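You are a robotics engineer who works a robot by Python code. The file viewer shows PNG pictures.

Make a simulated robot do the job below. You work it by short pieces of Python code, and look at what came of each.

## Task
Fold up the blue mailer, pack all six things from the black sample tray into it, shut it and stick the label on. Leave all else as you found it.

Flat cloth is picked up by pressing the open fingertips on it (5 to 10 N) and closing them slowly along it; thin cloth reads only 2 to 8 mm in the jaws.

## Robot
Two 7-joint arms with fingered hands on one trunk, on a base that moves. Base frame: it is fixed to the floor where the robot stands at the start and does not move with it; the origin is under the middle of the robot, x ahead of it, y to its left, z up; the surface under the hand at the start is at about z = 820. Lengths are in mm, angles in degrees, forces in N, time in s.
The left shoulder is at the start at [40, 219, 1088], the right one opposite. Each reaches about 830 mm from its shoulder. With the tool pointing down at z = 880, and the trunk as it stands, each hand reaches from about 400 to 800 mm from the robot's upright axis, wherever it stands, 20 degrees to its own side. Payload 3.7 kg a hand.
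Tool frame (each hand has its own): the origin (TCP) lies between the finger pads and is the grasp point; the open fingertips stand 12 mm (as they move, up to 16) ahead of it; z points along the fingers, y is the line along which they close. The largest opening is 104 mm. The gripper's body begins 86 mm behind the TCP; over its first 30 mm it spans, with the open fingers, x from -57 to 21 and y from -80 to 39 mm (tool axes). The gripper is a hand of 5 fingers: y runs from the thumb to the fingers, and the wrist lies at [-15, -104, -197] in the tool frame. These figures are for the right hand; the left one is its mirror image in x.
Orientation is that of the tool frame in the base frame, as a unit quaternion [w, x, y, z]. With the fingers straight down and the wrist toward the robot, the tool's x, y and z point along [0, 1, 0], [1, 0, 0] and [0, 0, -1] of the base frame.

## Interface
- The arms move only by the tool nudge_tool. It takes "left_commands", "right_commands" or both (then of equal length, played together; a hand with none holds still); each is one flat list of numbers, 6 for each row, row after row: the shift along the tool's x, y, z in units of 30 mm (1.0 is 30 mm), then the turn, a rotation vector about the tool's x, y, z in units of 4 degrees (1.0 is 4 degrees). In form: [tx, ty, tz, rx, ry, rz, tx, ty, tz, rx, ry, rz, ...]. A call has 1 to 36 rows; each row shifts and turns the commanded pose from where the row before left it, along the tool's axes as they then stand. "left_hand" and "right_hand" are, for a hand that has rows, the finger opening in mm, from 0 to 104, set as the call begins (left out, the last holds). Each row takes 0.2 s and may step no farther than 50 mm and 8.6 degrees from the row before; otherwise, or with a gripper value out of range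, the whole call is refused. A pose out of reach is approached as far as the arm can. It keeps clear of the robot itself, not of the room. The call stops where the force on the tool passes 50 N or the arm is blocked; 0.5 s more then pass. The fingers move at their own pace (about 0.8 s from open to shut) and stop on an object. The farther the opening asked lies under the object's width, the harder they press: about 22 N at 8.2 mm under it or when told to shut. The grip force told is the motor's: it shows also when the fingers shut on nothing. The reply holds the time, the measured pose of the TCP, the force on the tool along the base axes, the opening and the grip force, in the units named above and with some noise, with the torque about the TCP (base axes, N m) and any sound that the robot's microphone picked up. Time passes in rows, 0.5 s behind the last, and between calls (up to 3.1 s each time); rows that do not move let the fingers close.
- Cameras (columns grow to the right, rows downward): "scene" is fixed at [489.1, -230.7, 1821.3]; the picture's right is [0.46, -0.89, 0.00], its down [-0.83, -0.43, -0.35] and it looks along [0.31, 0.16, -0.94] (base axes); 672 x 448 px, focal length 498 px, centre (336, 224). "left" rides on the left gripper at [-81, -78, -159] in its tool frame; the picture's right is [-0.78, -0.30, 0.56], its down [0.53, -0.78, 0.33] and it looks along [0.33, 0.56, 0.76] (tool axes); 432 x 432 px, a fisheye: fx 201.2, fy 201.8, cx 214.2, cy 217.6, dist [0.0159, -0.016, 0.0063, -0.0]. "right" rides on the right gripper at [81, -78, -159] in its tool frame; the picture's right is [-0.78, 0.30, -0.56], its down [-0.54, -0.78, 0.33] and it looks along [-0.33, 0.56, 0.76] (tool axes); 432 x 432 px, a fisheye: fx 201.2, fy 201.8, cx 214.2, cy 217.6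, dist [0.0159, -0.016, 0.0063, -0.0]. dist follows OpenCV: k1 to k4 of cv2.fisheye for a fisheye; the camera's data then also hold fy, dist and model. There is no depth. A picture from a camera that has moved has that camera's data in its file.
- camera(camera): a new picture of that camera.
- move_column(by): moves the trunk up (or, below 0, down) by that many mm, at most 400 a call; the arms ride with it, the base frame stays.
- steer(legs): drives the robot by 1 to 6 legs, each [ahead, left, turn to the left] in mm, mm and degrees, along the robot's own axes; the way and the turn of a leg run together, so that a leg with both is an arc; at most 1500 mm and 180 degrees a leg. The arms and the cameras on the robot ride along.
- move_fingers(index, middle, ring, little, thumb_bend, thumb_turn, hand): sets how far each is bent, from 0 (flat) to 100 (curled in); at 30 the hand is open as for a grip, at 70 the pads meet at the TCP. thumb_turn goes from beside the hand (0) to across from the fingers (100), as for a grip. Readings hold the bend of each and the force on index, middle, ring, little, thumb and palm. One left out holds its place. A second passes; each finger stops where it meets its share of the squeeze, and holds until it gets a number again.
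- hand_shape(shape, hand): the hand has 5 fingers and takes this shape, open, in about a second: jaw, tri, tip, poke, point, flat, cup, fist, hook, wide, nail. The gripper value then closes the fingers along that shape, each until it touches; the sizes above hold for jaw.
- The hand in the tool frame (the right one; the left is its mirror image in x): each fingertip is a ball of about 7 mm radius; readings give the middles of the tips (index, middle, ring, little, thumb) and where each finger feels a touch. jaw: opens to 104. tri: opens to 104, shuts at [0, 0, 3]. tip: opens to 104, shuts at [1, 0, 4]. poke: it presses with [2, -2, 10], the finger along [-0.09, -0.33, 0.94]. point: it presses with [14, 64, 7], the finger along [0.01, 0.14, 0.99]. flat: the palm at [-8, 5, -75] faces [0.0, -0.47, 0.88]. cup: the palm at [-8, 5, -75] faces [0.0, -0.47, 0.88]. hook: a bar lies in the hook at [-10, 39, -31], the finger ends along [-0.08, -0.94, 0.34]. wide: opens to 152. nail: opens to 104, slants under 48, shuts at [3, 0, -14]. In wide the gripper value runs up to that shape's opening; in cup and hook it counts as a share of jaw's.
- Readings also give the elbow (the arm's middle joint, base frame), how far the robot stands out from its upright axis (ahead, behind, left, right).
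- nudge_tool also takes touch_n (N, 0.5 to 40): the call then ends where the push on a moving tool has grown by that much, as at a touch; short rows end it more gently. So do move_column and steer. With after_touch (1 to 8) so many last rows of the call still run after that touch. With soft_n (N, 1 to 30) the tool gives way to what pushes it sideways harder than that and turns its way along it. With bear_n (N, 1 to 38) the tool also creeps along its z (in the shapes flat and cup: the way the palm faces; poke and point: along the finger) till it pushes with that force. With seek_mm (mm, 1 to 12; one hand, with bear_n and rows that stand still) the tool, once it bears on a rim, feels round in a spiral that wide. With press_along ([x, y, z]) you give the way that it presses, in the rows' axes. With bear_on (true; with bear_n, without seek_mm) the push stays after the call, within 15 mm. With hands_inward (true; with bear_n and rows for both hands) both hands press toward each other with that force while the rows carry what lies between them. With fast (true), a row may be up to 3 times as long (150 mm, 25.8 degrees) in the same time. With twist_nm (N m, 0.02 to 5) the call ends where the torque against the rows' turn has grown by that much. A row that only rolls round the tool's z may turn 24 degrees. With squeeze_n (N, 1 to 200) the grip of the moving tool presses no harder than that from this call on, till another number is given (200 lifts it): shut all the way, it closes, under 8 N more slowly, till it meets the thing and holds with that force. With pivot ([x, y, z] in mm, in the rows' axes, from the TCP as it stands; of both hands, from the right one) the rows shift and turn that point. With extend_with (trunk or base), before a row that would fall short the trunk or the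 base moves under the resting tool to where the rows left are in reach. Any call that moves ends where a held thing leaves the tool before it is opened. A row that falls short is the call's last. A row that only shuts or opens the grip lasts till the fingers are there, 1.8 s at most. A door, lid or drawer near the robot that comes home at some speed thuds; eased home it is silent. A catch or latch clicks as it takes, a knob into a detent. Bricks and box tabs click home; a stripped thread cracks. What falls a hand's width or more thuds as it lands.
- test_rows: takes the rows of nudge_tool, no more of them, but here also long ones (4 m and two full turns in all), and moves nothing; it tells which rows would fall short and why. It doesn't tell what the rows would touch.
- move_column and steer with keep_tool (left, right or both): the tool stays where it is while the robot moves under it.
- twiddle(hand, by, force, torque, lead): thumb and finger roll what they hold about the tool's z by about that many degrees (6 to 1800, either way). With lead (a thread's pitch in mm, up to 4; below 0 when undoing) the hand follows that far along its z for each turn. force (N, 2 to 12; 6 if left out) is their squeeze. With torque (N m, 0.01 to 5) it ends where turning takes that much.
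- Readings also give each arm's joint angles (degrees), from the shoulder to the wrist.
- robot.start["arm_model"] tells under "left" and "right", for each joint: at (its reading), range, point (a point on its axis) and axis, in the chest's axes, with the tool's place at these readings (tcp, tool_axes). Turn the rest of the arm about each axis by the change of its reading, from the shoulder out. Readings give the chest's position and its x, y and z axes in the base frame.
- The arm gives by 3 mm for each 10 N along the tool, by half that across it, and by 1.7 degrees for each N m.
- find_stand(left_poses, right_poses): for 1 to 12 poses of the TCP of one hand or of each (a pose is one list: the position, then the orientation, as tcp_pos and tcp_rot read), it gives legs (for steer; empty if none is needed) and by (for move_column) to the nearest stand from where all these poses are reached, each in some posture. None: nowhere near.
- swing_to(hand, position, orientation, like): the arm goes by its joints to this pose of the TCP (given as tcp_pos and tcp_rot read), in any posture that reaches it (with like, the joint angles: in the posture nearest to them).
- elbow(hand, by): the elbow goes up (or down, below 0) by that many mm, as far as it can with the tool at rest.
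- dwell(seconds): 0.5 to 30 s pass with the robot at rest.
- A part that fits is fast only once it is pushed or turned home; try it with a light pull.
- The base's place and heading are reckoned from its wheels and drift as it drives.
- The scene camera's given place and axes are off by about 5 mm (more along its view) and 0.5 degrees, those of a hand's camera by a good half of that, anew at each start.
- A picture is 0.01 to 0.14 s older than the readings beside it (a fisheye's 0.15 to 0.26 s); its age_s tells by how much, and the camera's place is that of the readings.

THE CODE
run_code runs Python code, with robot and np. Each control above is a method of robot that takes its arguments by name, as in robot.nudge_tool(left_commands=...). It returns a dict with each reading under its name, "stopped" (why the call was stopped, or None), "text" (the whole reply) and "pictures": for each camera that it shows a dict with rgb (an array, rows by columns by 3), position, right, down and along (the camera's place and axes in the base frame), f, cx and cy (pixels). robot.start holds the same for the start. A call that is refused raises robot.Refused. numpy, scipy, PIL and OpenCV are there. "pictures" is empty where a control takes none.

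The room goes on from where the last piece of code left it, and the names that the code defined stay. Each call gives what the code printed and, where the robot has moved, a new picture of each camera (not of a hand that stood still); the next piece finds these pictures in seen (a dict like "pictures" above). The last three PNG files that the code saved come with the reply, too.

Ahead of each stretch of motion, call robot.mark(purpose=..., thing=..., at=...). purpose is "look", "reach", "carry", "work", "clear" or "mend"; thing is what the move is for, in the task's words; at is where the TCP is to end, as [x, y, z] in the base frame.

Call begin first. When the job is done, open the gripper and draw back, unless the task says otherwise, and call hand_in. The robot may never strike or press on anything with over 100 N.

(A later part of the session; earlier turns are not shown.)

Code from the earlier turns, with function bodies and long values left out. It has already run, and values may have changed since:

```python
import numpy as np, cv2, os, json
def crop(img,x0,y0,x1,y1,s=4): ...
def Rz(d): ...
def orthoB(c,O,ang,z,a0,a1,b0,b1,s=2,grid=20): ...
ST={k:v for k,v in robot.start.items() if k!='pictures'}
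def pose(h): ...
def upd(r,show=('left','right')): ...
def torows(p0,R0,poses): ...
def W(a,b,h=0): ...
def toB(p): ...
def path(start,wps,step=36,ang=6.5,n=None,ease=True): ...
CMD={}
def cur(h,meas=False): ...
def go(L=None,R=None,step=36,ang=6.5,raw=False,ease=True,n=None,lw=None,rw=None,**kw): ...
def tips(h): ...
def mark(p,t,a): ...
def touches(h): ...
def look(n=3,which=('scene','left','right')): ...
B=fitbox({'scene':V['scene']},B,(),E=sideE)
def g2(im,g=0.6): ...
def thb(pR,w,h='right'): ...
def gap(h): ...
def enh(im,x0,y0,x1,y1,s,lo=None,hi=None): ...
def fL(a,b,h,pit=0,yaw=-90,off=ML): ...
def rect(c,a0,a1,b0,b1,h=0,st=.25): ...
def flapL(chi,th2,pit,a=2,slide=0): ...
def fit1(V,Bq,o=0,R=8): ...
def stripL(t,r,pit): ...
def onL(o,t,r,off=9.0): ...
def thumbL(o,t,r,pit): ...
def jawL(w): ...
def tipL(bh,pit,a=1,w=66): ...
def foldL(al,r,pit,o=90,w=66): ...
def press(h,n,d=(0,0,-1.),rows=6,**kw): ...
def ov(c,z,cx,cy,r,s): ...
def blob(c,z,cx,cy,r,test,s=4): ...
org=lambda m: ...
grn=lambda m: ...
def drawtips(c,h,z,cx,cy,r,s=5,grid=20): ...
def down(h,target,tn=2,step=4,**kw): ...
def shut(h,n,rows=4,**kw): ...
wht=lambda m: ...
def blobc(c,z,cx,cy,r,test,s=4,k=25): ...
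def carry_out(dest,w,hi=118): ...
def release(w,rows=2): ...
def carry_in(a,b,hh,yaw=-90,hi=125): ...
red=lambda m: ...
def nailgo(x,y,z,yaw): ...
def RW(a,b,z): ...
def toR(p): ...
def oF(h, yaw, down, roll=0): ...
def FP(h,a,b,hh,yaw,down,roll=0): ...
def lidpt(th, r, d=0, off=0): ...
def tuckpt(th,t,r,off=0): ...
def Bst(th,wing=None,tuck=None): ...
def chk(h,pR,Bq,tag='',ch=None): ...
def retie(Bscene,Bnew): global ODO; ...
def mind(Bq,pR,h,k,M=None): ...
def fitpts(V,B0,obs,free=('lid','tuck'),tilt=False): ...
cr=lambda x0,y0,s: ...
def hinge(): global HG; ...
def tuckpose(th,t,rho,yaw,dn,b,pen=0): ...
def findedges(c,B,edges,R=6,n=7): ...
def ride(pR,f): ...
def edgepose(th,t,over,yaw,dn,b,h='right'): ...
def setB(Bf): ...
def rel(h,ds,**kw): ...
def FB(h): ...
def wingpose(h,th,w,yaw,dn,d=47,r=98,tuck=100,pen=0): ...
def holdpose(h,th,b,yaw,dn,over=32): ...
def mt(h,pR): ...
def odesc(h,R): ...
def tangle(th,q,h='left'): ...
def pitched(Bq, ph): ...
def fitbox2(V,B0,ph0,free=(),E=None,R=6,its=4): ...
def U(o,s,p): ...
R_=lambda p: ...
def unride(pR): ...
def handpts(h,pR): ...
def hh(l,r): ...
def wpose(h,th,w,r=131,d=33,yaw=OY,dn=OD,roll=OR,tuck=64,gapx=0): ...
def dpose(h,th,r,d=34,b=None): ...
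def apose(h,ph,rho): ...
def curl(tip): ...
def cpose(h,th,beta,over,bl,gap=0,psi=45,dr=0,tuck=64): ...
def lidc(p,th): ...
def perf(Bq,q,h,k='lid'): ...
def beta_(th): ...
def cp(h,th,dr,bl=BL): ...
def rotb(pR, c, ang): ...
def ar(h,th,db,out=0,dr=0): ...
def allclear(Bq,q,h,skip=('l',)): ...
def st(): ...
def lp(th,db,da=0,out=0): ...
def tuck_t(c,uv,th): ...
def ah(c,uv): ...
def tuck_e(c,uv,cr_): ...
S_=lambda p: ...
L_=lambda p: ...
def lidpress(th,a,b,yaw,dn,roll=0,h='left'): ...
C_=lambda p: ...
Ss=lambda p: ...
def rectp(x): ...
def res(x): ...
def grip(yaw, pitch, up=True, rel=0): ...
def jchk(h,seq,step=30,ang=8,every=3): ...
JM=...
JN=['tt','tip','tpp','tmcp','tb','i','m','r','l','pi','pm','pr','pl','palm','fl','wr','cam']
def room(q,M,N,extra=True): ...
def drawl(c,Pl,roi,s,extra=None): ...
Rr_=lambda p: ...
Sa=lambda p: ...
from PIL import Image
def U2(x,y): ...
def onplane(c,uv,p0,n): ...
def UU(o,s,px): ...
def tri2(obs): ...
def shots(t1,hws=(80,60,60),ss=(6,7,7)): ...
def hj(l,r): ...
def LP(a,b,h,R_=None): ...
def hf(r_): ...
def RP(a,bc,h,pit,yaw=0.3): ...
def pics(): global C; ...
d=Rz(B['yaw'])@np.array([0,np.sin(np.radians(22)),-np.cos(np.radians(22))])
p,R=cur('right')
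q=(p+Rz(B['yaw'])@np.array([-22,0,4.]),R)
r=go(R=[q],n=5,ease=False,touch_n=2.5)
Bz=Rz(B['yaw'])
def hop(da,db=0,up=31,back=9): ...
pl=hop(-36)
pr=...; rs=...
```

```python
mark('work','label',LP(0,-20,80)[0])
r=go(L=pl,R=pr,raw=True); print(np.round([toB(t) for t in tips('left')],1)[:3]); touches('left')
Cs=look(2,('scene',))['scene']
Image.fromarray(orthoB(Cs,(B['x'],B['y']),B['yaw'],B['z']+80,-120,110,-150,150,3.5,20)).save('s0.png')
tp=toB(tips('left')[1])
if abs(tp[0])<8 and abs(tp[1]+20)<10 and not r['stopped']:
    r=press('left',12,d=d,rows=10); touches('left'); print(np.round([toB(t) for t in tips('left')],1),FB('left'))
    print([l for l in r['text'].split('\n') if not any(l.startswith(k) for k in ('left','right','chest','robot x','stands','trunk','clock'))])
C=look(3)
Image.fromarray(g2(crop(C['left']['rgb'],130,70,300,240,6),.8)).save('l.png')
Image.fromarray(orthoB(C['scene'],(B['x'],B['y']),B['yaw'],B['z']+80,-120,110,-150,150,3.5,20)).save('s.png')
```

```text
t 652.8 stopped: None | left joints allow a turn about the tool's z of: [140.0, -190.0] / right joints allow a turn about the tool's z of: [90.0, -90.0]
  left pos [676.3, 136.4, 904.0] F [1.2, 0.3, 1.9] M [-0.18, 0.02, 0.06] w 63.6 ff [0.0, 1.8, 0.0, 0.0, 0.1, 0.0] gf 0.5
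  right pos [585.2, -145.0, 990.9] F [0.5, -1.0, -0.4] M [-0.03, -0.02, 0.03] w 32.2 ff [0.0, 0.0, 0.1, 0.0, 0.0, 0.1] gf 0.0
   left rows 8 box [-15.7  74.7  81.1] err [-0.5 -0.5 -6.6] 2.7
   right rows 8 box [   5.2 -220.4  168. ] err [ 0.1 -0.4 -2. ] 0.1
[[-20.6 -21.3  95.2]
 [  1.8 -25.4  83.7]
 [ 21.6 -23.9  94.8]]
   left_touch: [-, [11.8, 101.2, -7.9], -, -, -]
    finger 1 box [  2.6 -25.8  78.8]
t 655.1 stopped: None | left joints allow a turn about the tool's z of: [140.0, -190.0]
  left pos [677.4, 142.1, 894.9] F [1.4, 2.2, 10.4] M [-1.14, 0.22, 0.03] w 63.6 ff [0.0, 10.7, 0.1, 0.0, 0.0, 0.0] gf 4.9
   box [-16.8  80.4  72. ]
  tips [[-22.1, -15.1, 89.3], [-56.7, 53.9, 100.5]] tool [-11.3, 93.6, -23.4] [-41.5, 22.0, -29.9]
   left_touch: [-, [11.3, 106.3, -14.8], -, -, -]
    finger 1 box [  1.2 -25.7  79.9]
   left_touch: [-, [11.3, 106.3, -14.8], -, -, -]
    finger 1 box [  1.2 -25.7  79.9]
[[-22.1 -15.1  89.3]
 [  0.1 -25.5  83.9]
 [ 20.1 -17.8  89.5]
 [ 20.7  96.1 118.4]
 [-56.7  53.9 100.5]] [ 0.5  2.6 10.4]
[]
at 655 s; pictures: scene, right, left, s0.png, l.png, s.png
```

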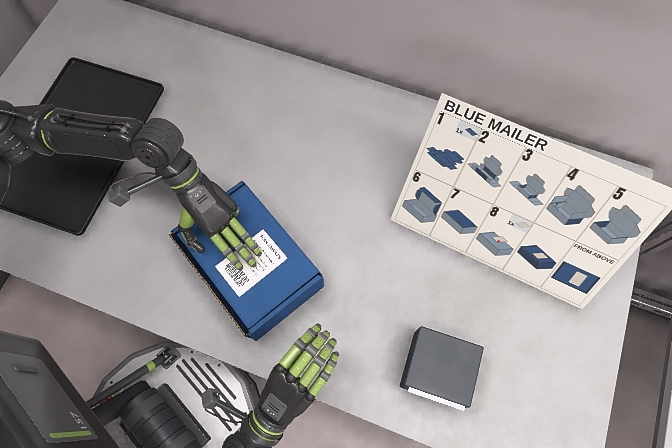

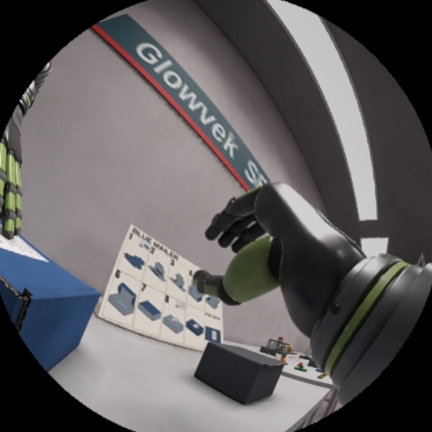

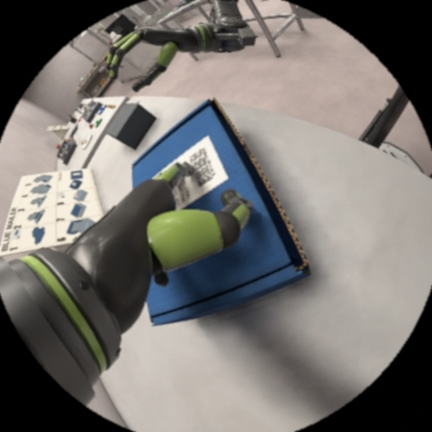

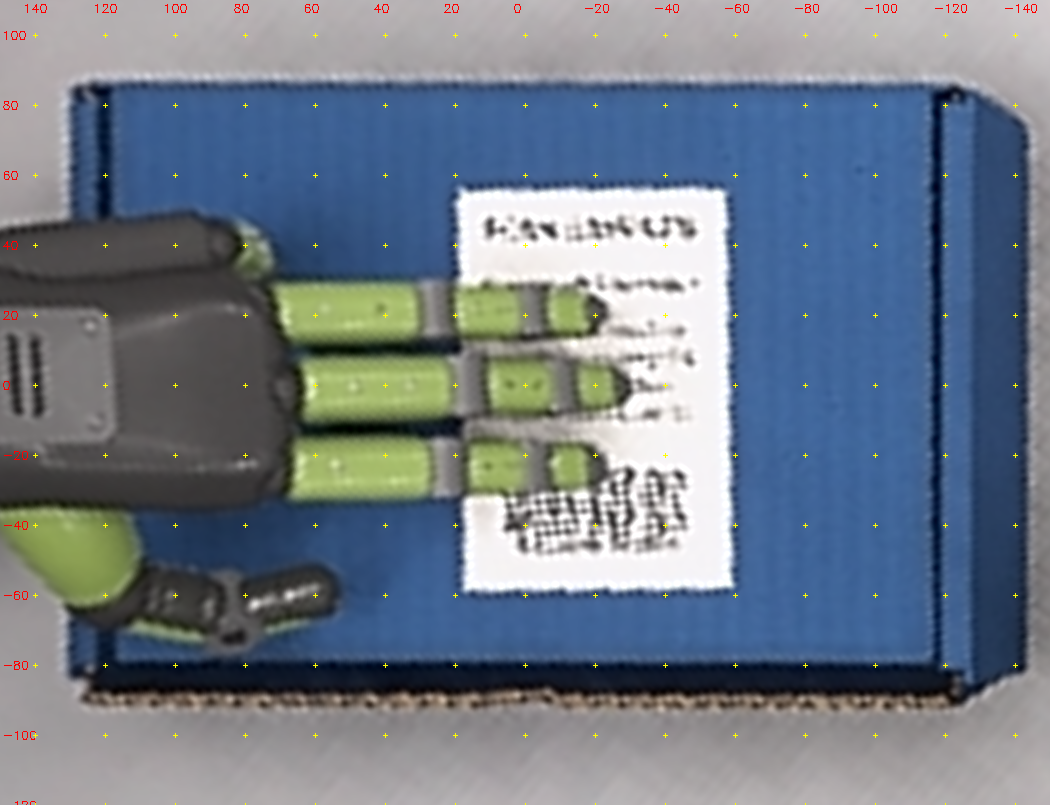

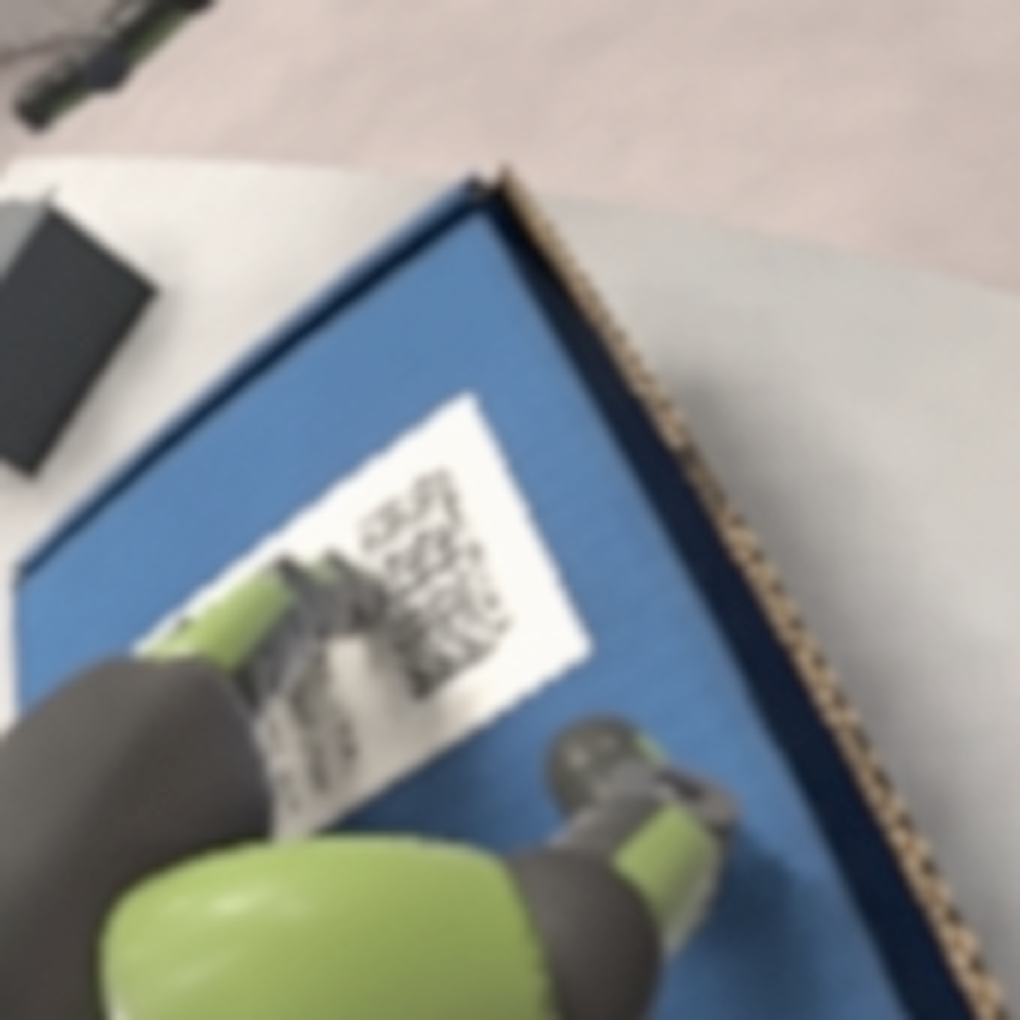

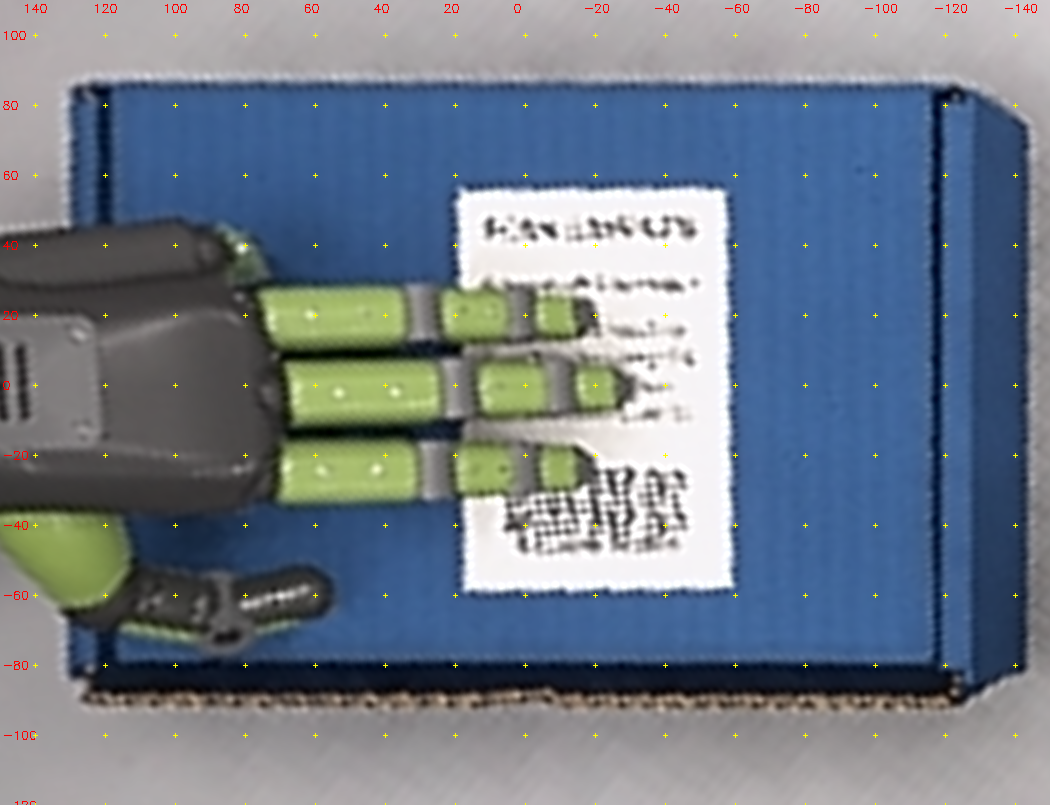

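```python
mark('work','label',LP(-39,-20,80)[0])
pl=hop(-40,db=8,up=35,back=7)
r=go(L=pl,raw=True); tp=toB(tips('left')[1]); print(np.round(tp,1)); touches('left')
if abs(tp[0]+39)<8 and abs(tp[1]+20)<10 and not r['stopped']:
    r=press('left',12,d=d,rows=11); print(np.round([toB(t) for t in tips('left')],1),FB('left'))
    print([l for l in r['text'].split('\n') if not any(l.startswith(k) for k in ('left','right','chest','robot x','stands','trunk','clock'))])
C=look(3)
Image.fromarray(g2(crop(C['left']['rgb'],130,70,300,240,6),.8)).save('l.png')
Image.fromarray(orthoB(C['scene'],(B['x'],B['y']),B['yaw'],B['z']+80,-120,110,-150,150,3.5,20)).save('s.png')
```

```text
t 657.8 stopped: None | left joints allow a turn about the tool's z of: [160.0, -210.0]
  left pos [640.6, 153.2, 913.5] F [0.6, -0.2, -0.4] M [0.02, 0.0, -0.03] w 64.2 ff [0.0, 0.1, 0.0, 0.1, 0.1, 0.0] gf 0.1
   left rows 8 box [-55.1  76.9  90.6] err [ 2.2  0.9 -6.9] 2.3
[-39.  -22.   92.1]
t 660.4 stopped: None | left joints allow a turn about the tool's z of: [160.0, -200.0]
  left pos [644.5, 161.7, 892.8] F [0.3, 1.8, 9.8] M [-1.05, 0.26, -0.02] w 63.8 ff [0.0, 10.0, 0.1, 0.0, 0.0, 0.1] gf 4.7
   box [-54.7  86.2  69.9]
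  tips [[-60.0, -9.3, 86.9], [-94.5, 59.7, 98.3]] tool [-11.3, 93.6, -23.4] [-41.5, 22.0, -29.9]
   left_touch: [-, [9.6, 105.6, -16.0], -, -, -]
    finger 1 box [-38.4 -19.4  78.6]
[[-60.   -9.3  86.9]
 [-38.3 -19.9  81.6]
 [-17.7 -12.   87. ]
 [-17.1 101.7 116.4]
 [-94.5  59.7  98.3]] [-0.4  1.8  9.8]
[]
at 660 s; pictures: scene, left, l.png, s.png
```

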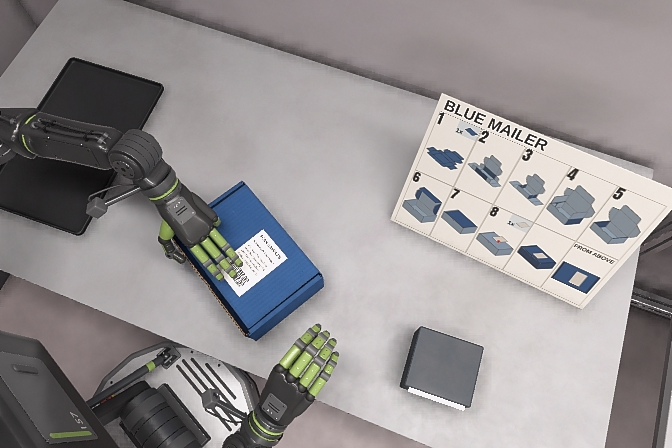

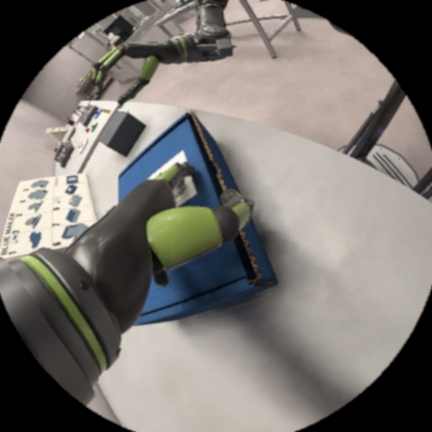

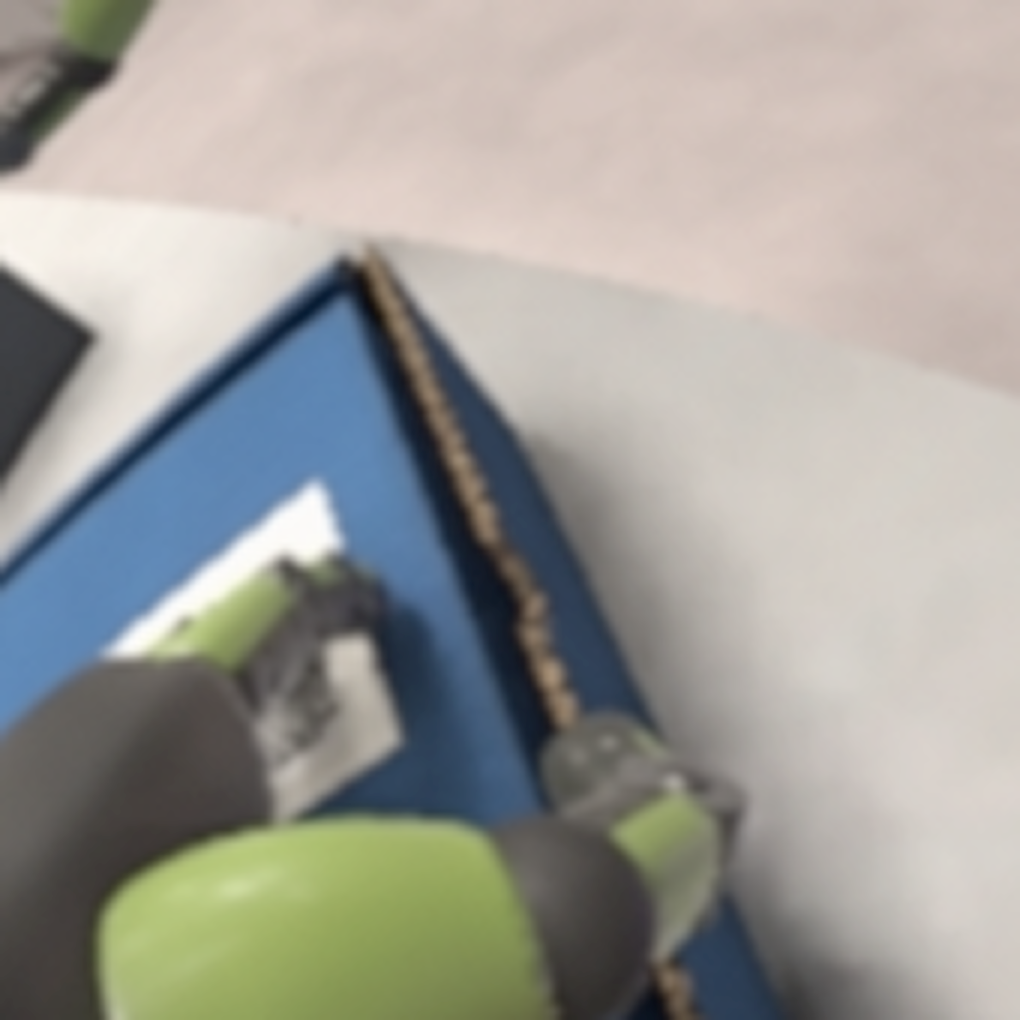

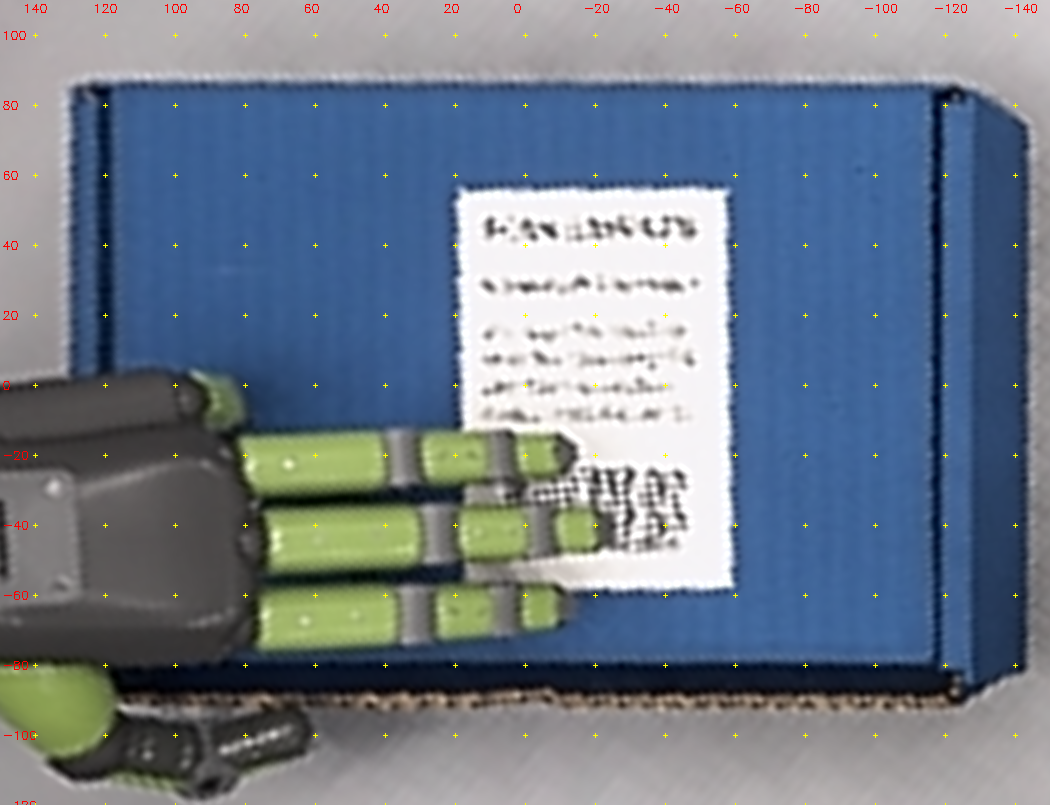

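```python
mark('work','label',LP(-31,-20,83)[0])
S0=look(6,('scene',))['scene']
l0=pose('left'); a1=(l0[0]-d*15.5,l0[1])
r=go(L=[a1],n=3,ease=False); f=ST['left_finger forces'][1]; print('finger',f,FB('left'),np.round(toB(tips('left')[1]),1))
if 0.5<=f<=2.0:
    l0=cur('left'); r=go(L=[(l0[0]+Bz@np.array([8,0,0.]),l0[1])],n=3,ease=False); print('finger',ST['left_finger forces'][1],FB('left'),np.round(toB(tips('left')[1]),1))
S1=look(6,('scene',))['scene']
ims=[orthoB(c,(B['x'],B['y']),B['yaw'],B['z']+80,-110,100,-140,40,3.5,20) for c in (S0,S1)]
Image.fromarray(np.hstack(ims)).save('s.png')
```

```text
t 661.3 stopped: None | left joints allow a turn about the tool's z of: [160.0, -210.0]
  left pos [642.3, 157.3, 901.6] F [0.0, -0.7, 1.2] M [-0.16, 0.05, 0.04] w 64.1 ff [0.0, 1.4, 0.0, 0.1, 0.1, 0.0] gf 0.2
   left rows 3 box [-55.1  81.3  78.7] err [-0.   1.  -5.6] 1.7
finger 1.4 [ 0.3 -0.6  1.2] [-37.7 -19.7  82.4]
t 662.2 stopped: None | left joints allow a turn about the tool's z of: [150.0, -180.0]
  left pos [650.6, 152.4, 903.1] F [-0.4, -0.2, 2.2] M [-0.23, 0.04, -0.11] w 64.1 ff [0.0, 2.1, 0.1, 0.1, 0.1, 0.0] gf 1.1
   left rows 3 box [-45.5  79.9  80.2] err [ 0.9 -0.9 -4.1] 1.8
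finger 2.1 [-0.3 -0.3  2.2] [-31.1 -21.2  84.3]
at 662 s; pictures: scene, left, s.png
```

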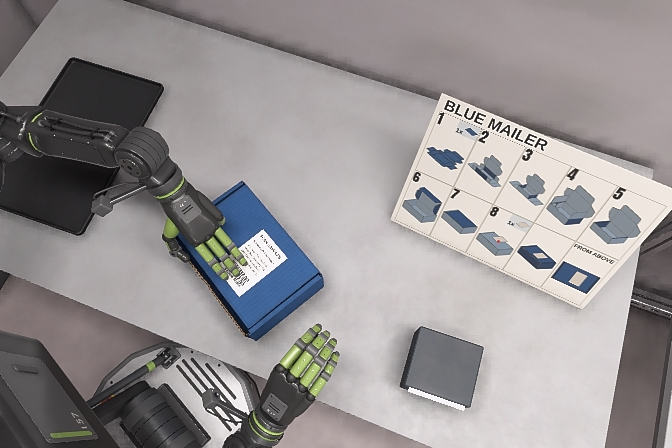

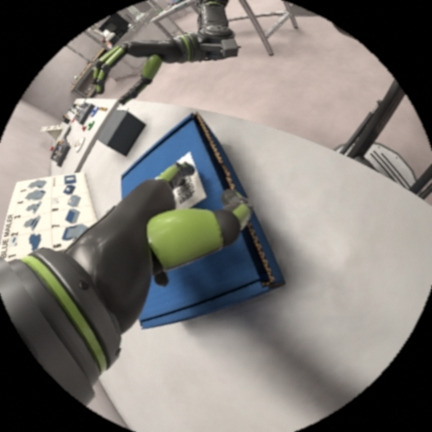

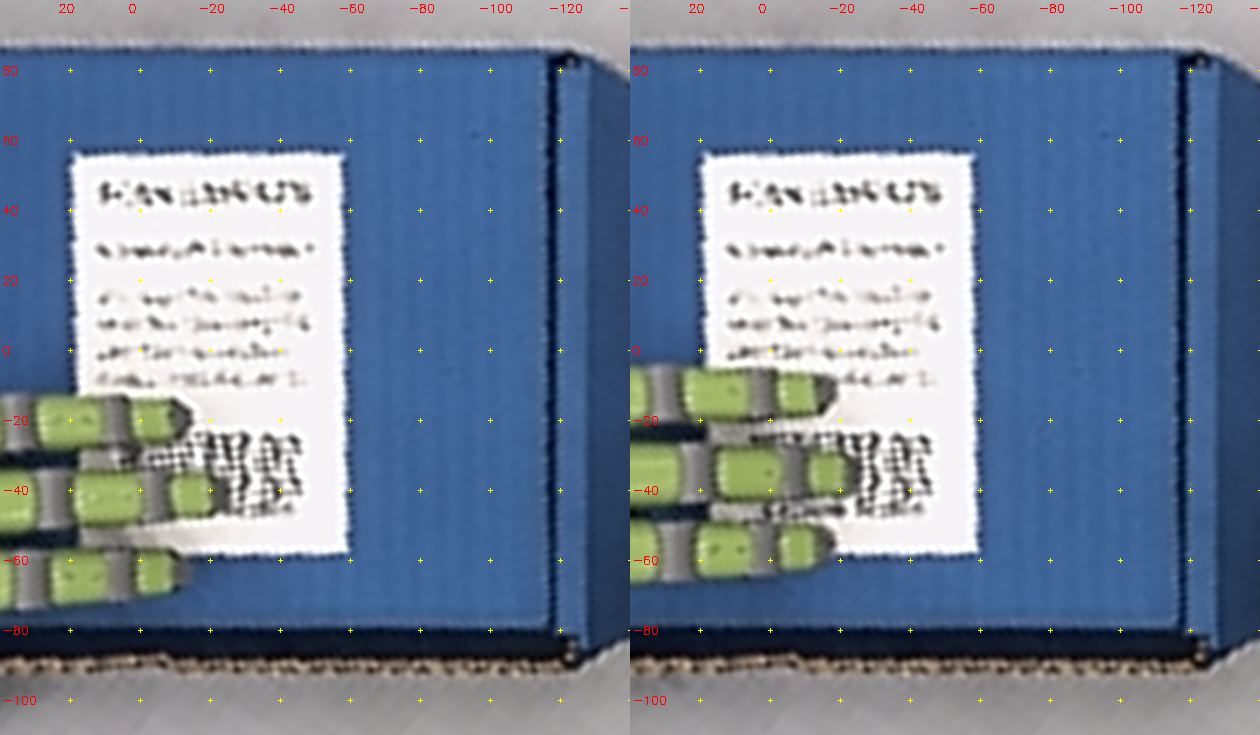

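```python
o0,o1=[cv2.cvtColor(orthoB(c,(B['x'],B['y']),B['yaw'],B['z']+80,0,70,-70,30,4,1000),cv2.COLOR_RGB2GRAY).astype(np.float32) for c in (S0,S1)]
print('label shift mm',np.round(np.array(cv2.phaseCorrelate(o0,o1)[0])/4,2))
l0=cur('left'); r0=cur('right')
l1=(l0[0]+Bz@np.array([4,6,62.]),l0[1])
l2=LP(0,150,235,oF('left',-66,28,0))
r2=(W(25,-275,225),grip(-10,10,False,5))
pl1=path(l0,[l1],40,8,4,False); pl2=path(l1,[l2],36,7,8,True); pr2=path(r0,[r2],36,7,8,True)
t=robot.test_rows(left_commands=torows(*l0,pl1+pl2),right_commands=torows(*r0,[r0]*4+pr2))['text'].split('\n')[0]; print(t[:200],np.round(l2[0]),np.round(r2[0]))
if t.startswith('every'):
    mark('clear','blue mailer',l2[0])
    go(L=pl1,raw=True)
    Cm=look(2,('left',))['left']; Image.fromarray(g2(crop(Cm['rgb'],110,90,330,330,4),.8)).save('l.png')
    go(L=pl2,R=pr2,raw=True,lw=85,rw=85)
    C=look(6)
    Image.fromarray(orthoB(C['scene'],(B['x'],B['y']),B['yaw'],B['z']+80,-120,110,-150,150,3.5,20)).save('s0.png')
    Image.fromarray(g2(crop(C['scene']['rgb'],0,0,672,448,2),.8)).save('s.png')
```

```text
label shift mm [ 0. -0.]
every row is in reach [ 706.  293. 1023.] [ 583. -203. 1048.]
t 663.4 stopped: None | left joints allow a turn about the tool's z of: [140.0, -210.0]
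  left pos [655.3, 153.9, 964.9] F [-0.4, 0.0, -0.5] M [0.0, 0.02, -0.01] w 64.1 ff [0.0, 0.0, 0.0, 0.0, 0.0, 0.0] gf 0.0
   left rows 4 box [-41.7  83.  142. ] err [-0.4 -3.5 -4.3] 2.1
t 666.1 stopped: None | left joints allow a turn about the tool's z of: [140.0, -210.0] / right joints allow a turn about the tool's z of: [30.0, -160.0]
  left pos [706.5, 290.2, 1023.6] F [-0.2, -0.3, 0.2] M [0.0, 0.0, 0.0] w 96.0 ff [0.0, 0.0, 0.1, 0.0, 0.0, 0.0] gf 0.0
  right pos [582.9, -204.4, 1048.2] F [0.8, -0.2, 0.4] M [-0.04, 0.0, 0.03] w 84.7 ff [0.1, 0.1, 0.0, 0.0, 0.0, 0.0] gf 0.1
   left rows 8 box [-45.3 228.6 200.7] err [ 0.5 -2.9  0.4] 2.0
   right rows 8 box [  25.4 -276.3  225.3] err [-0.2 -1.3  0.3] 0.5
at 666 s; pictures: scene, right, left, l.png, s0.png, s.png
```

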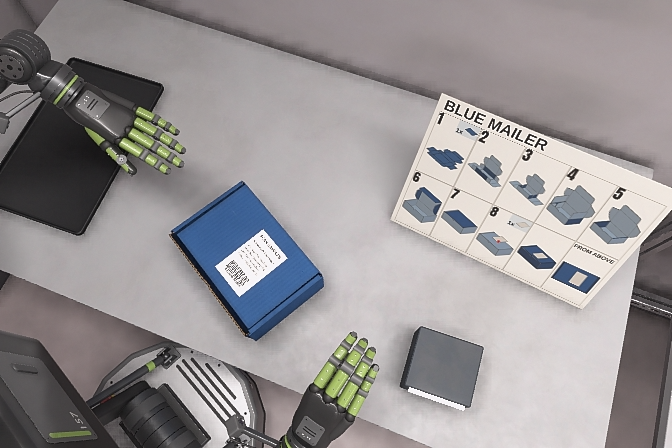

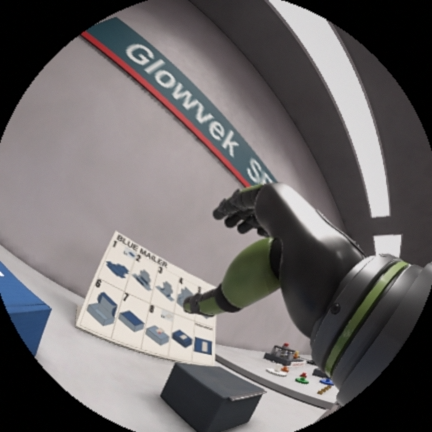

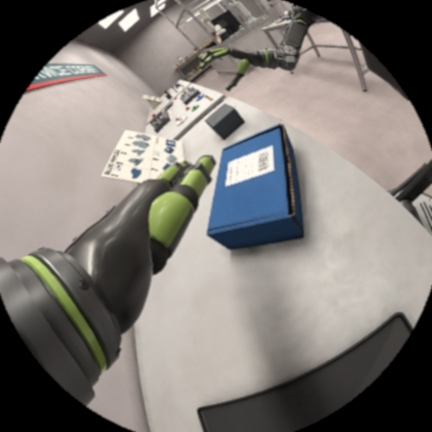

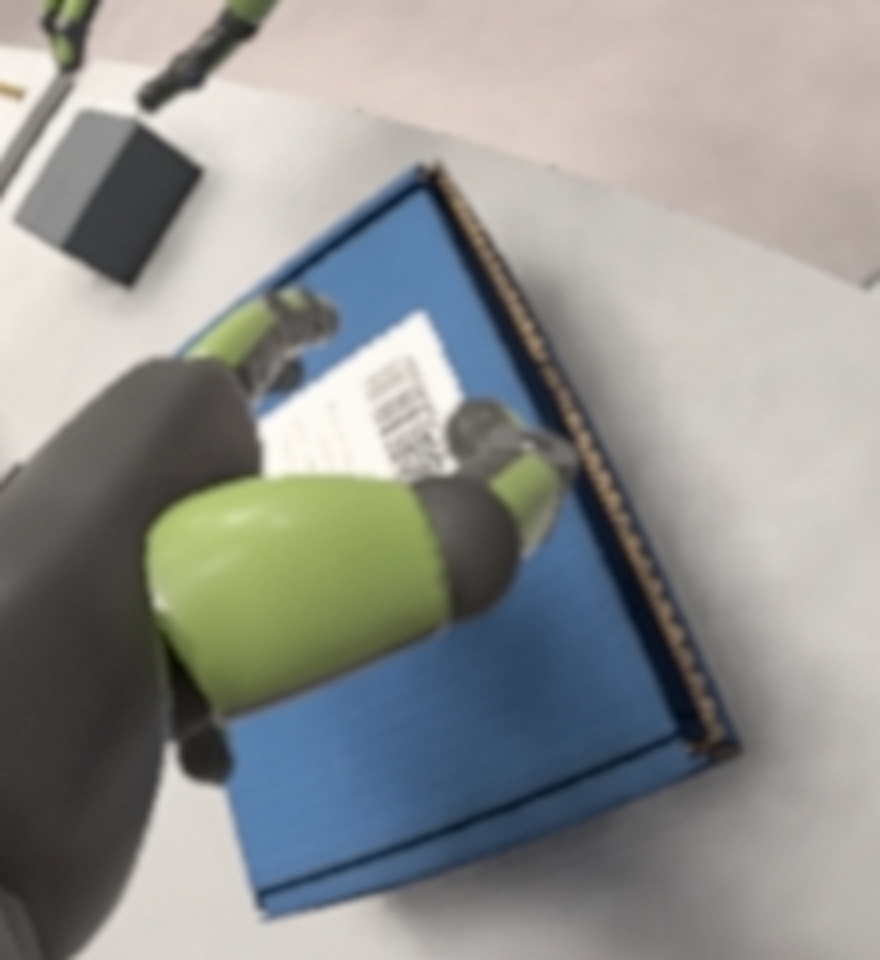

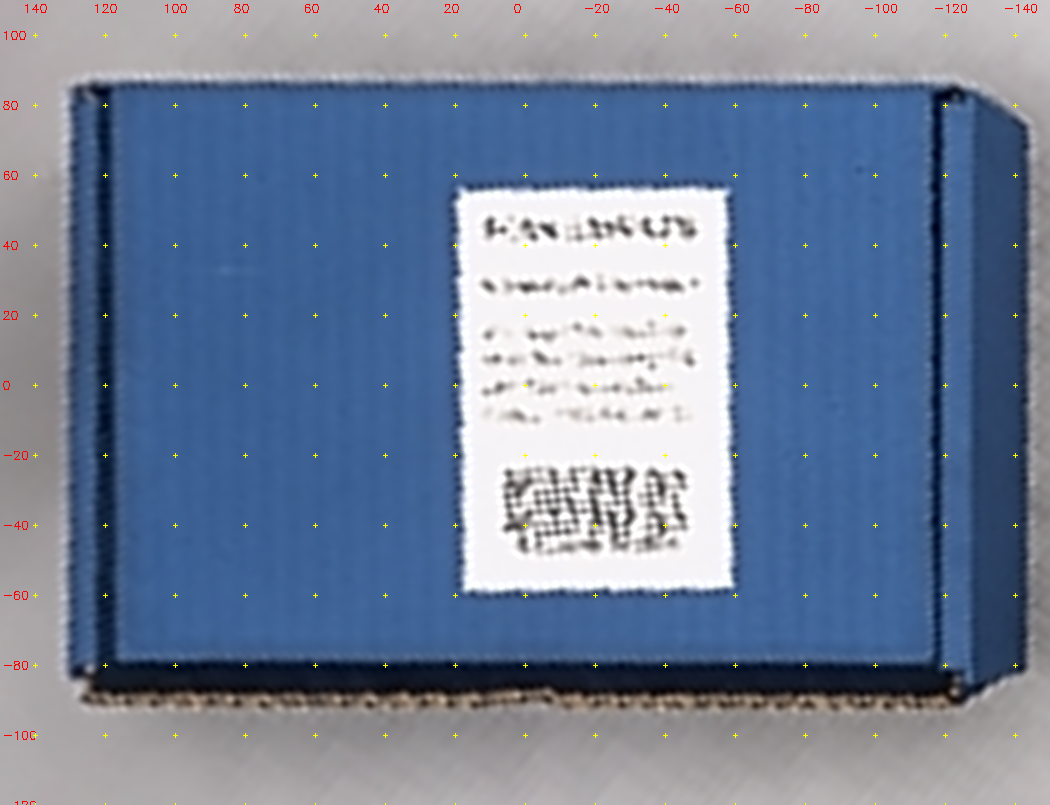

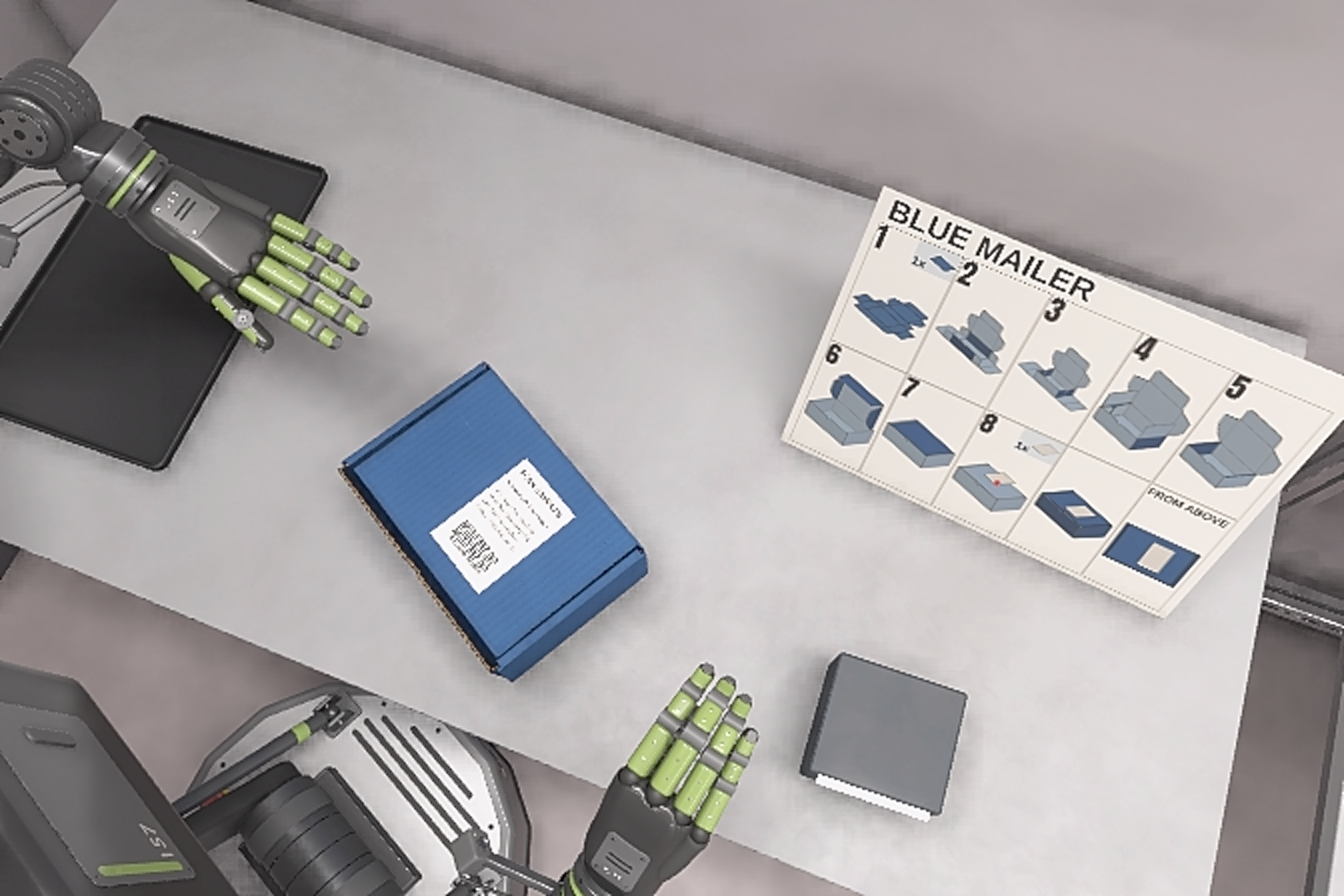

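```python
r=robot.dwell(seconds=2); upd(r,('left','right'))
C2=look(6)
s_start=robot.start['pictures']['scene']['rgb']; s_now=C2['scene']['rgb']
Image.fromarray(np.vstack([g2(crop(s_start,0,0,672,448,1.5),.5),g2(crop(np.uint8(s_now),0,0,672,448,1.5),.5)])).save('s.png')
g=lambda im,roi: cv2.cvtColor(np.uint8(im),cv2.COLOR_RGB2GRAY)[roi[1]:roi[3],roi[0]:roi[2]].astype(np.float32)
print('box still',np.abs(g(C['scene']['rgb'],(165,175,330,345))-g(s_now,(165,175,330,345))).mean())
Image.fromarray(g2(crop(C2['left']['rgb'],190,110,320,260,7),.8)).save('l.png')
```

```text
t 668.1 stopped: None | 
  left pos [706.5, 290.2, 1023.6] F [0.1, 0.6, -0.2] M [-0.01, -0.03, 0.01] w 96.0 ff [0.0, 0.0, 0.1, 0.0, 0.0, 0.0] gf 0.0
  right pos [582.8, -204.4, 1048.2] F [0.4, 0.1, 0.2] M [0.01, -0.01, -0.02] w 84.7 ff [0.0, 0.0, 0.1, 0.0, 0.0, 0.0] gf 0.1
box still 0.5904813
at 668 s; pictures: scene, s.png, l.png
```

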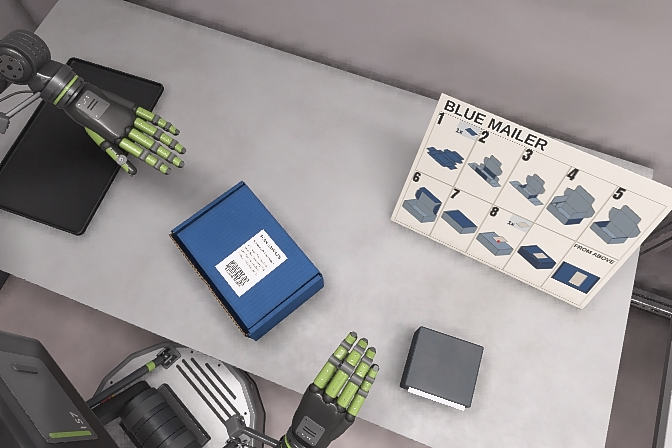

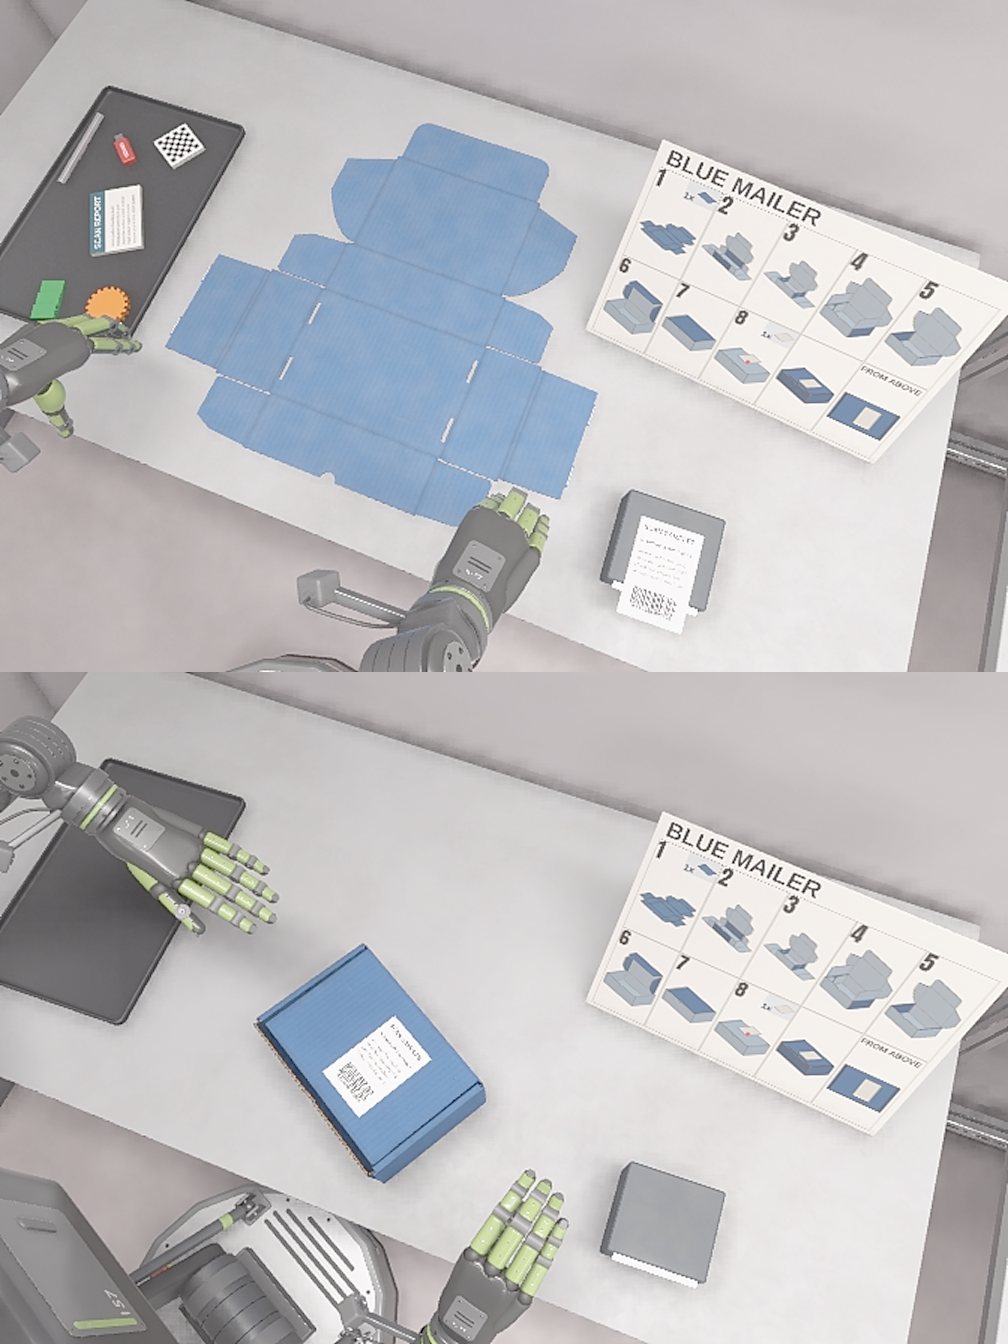

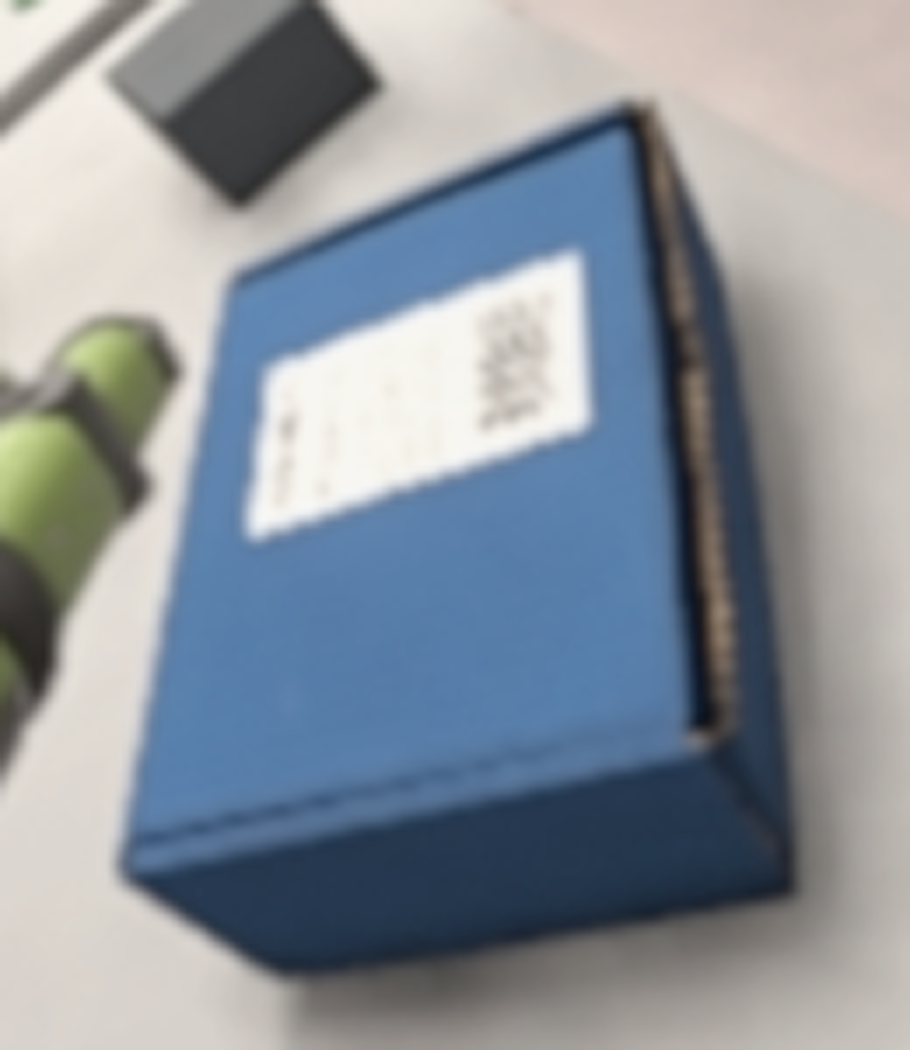

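Request:
hand_in()

```text
Handed in.
```

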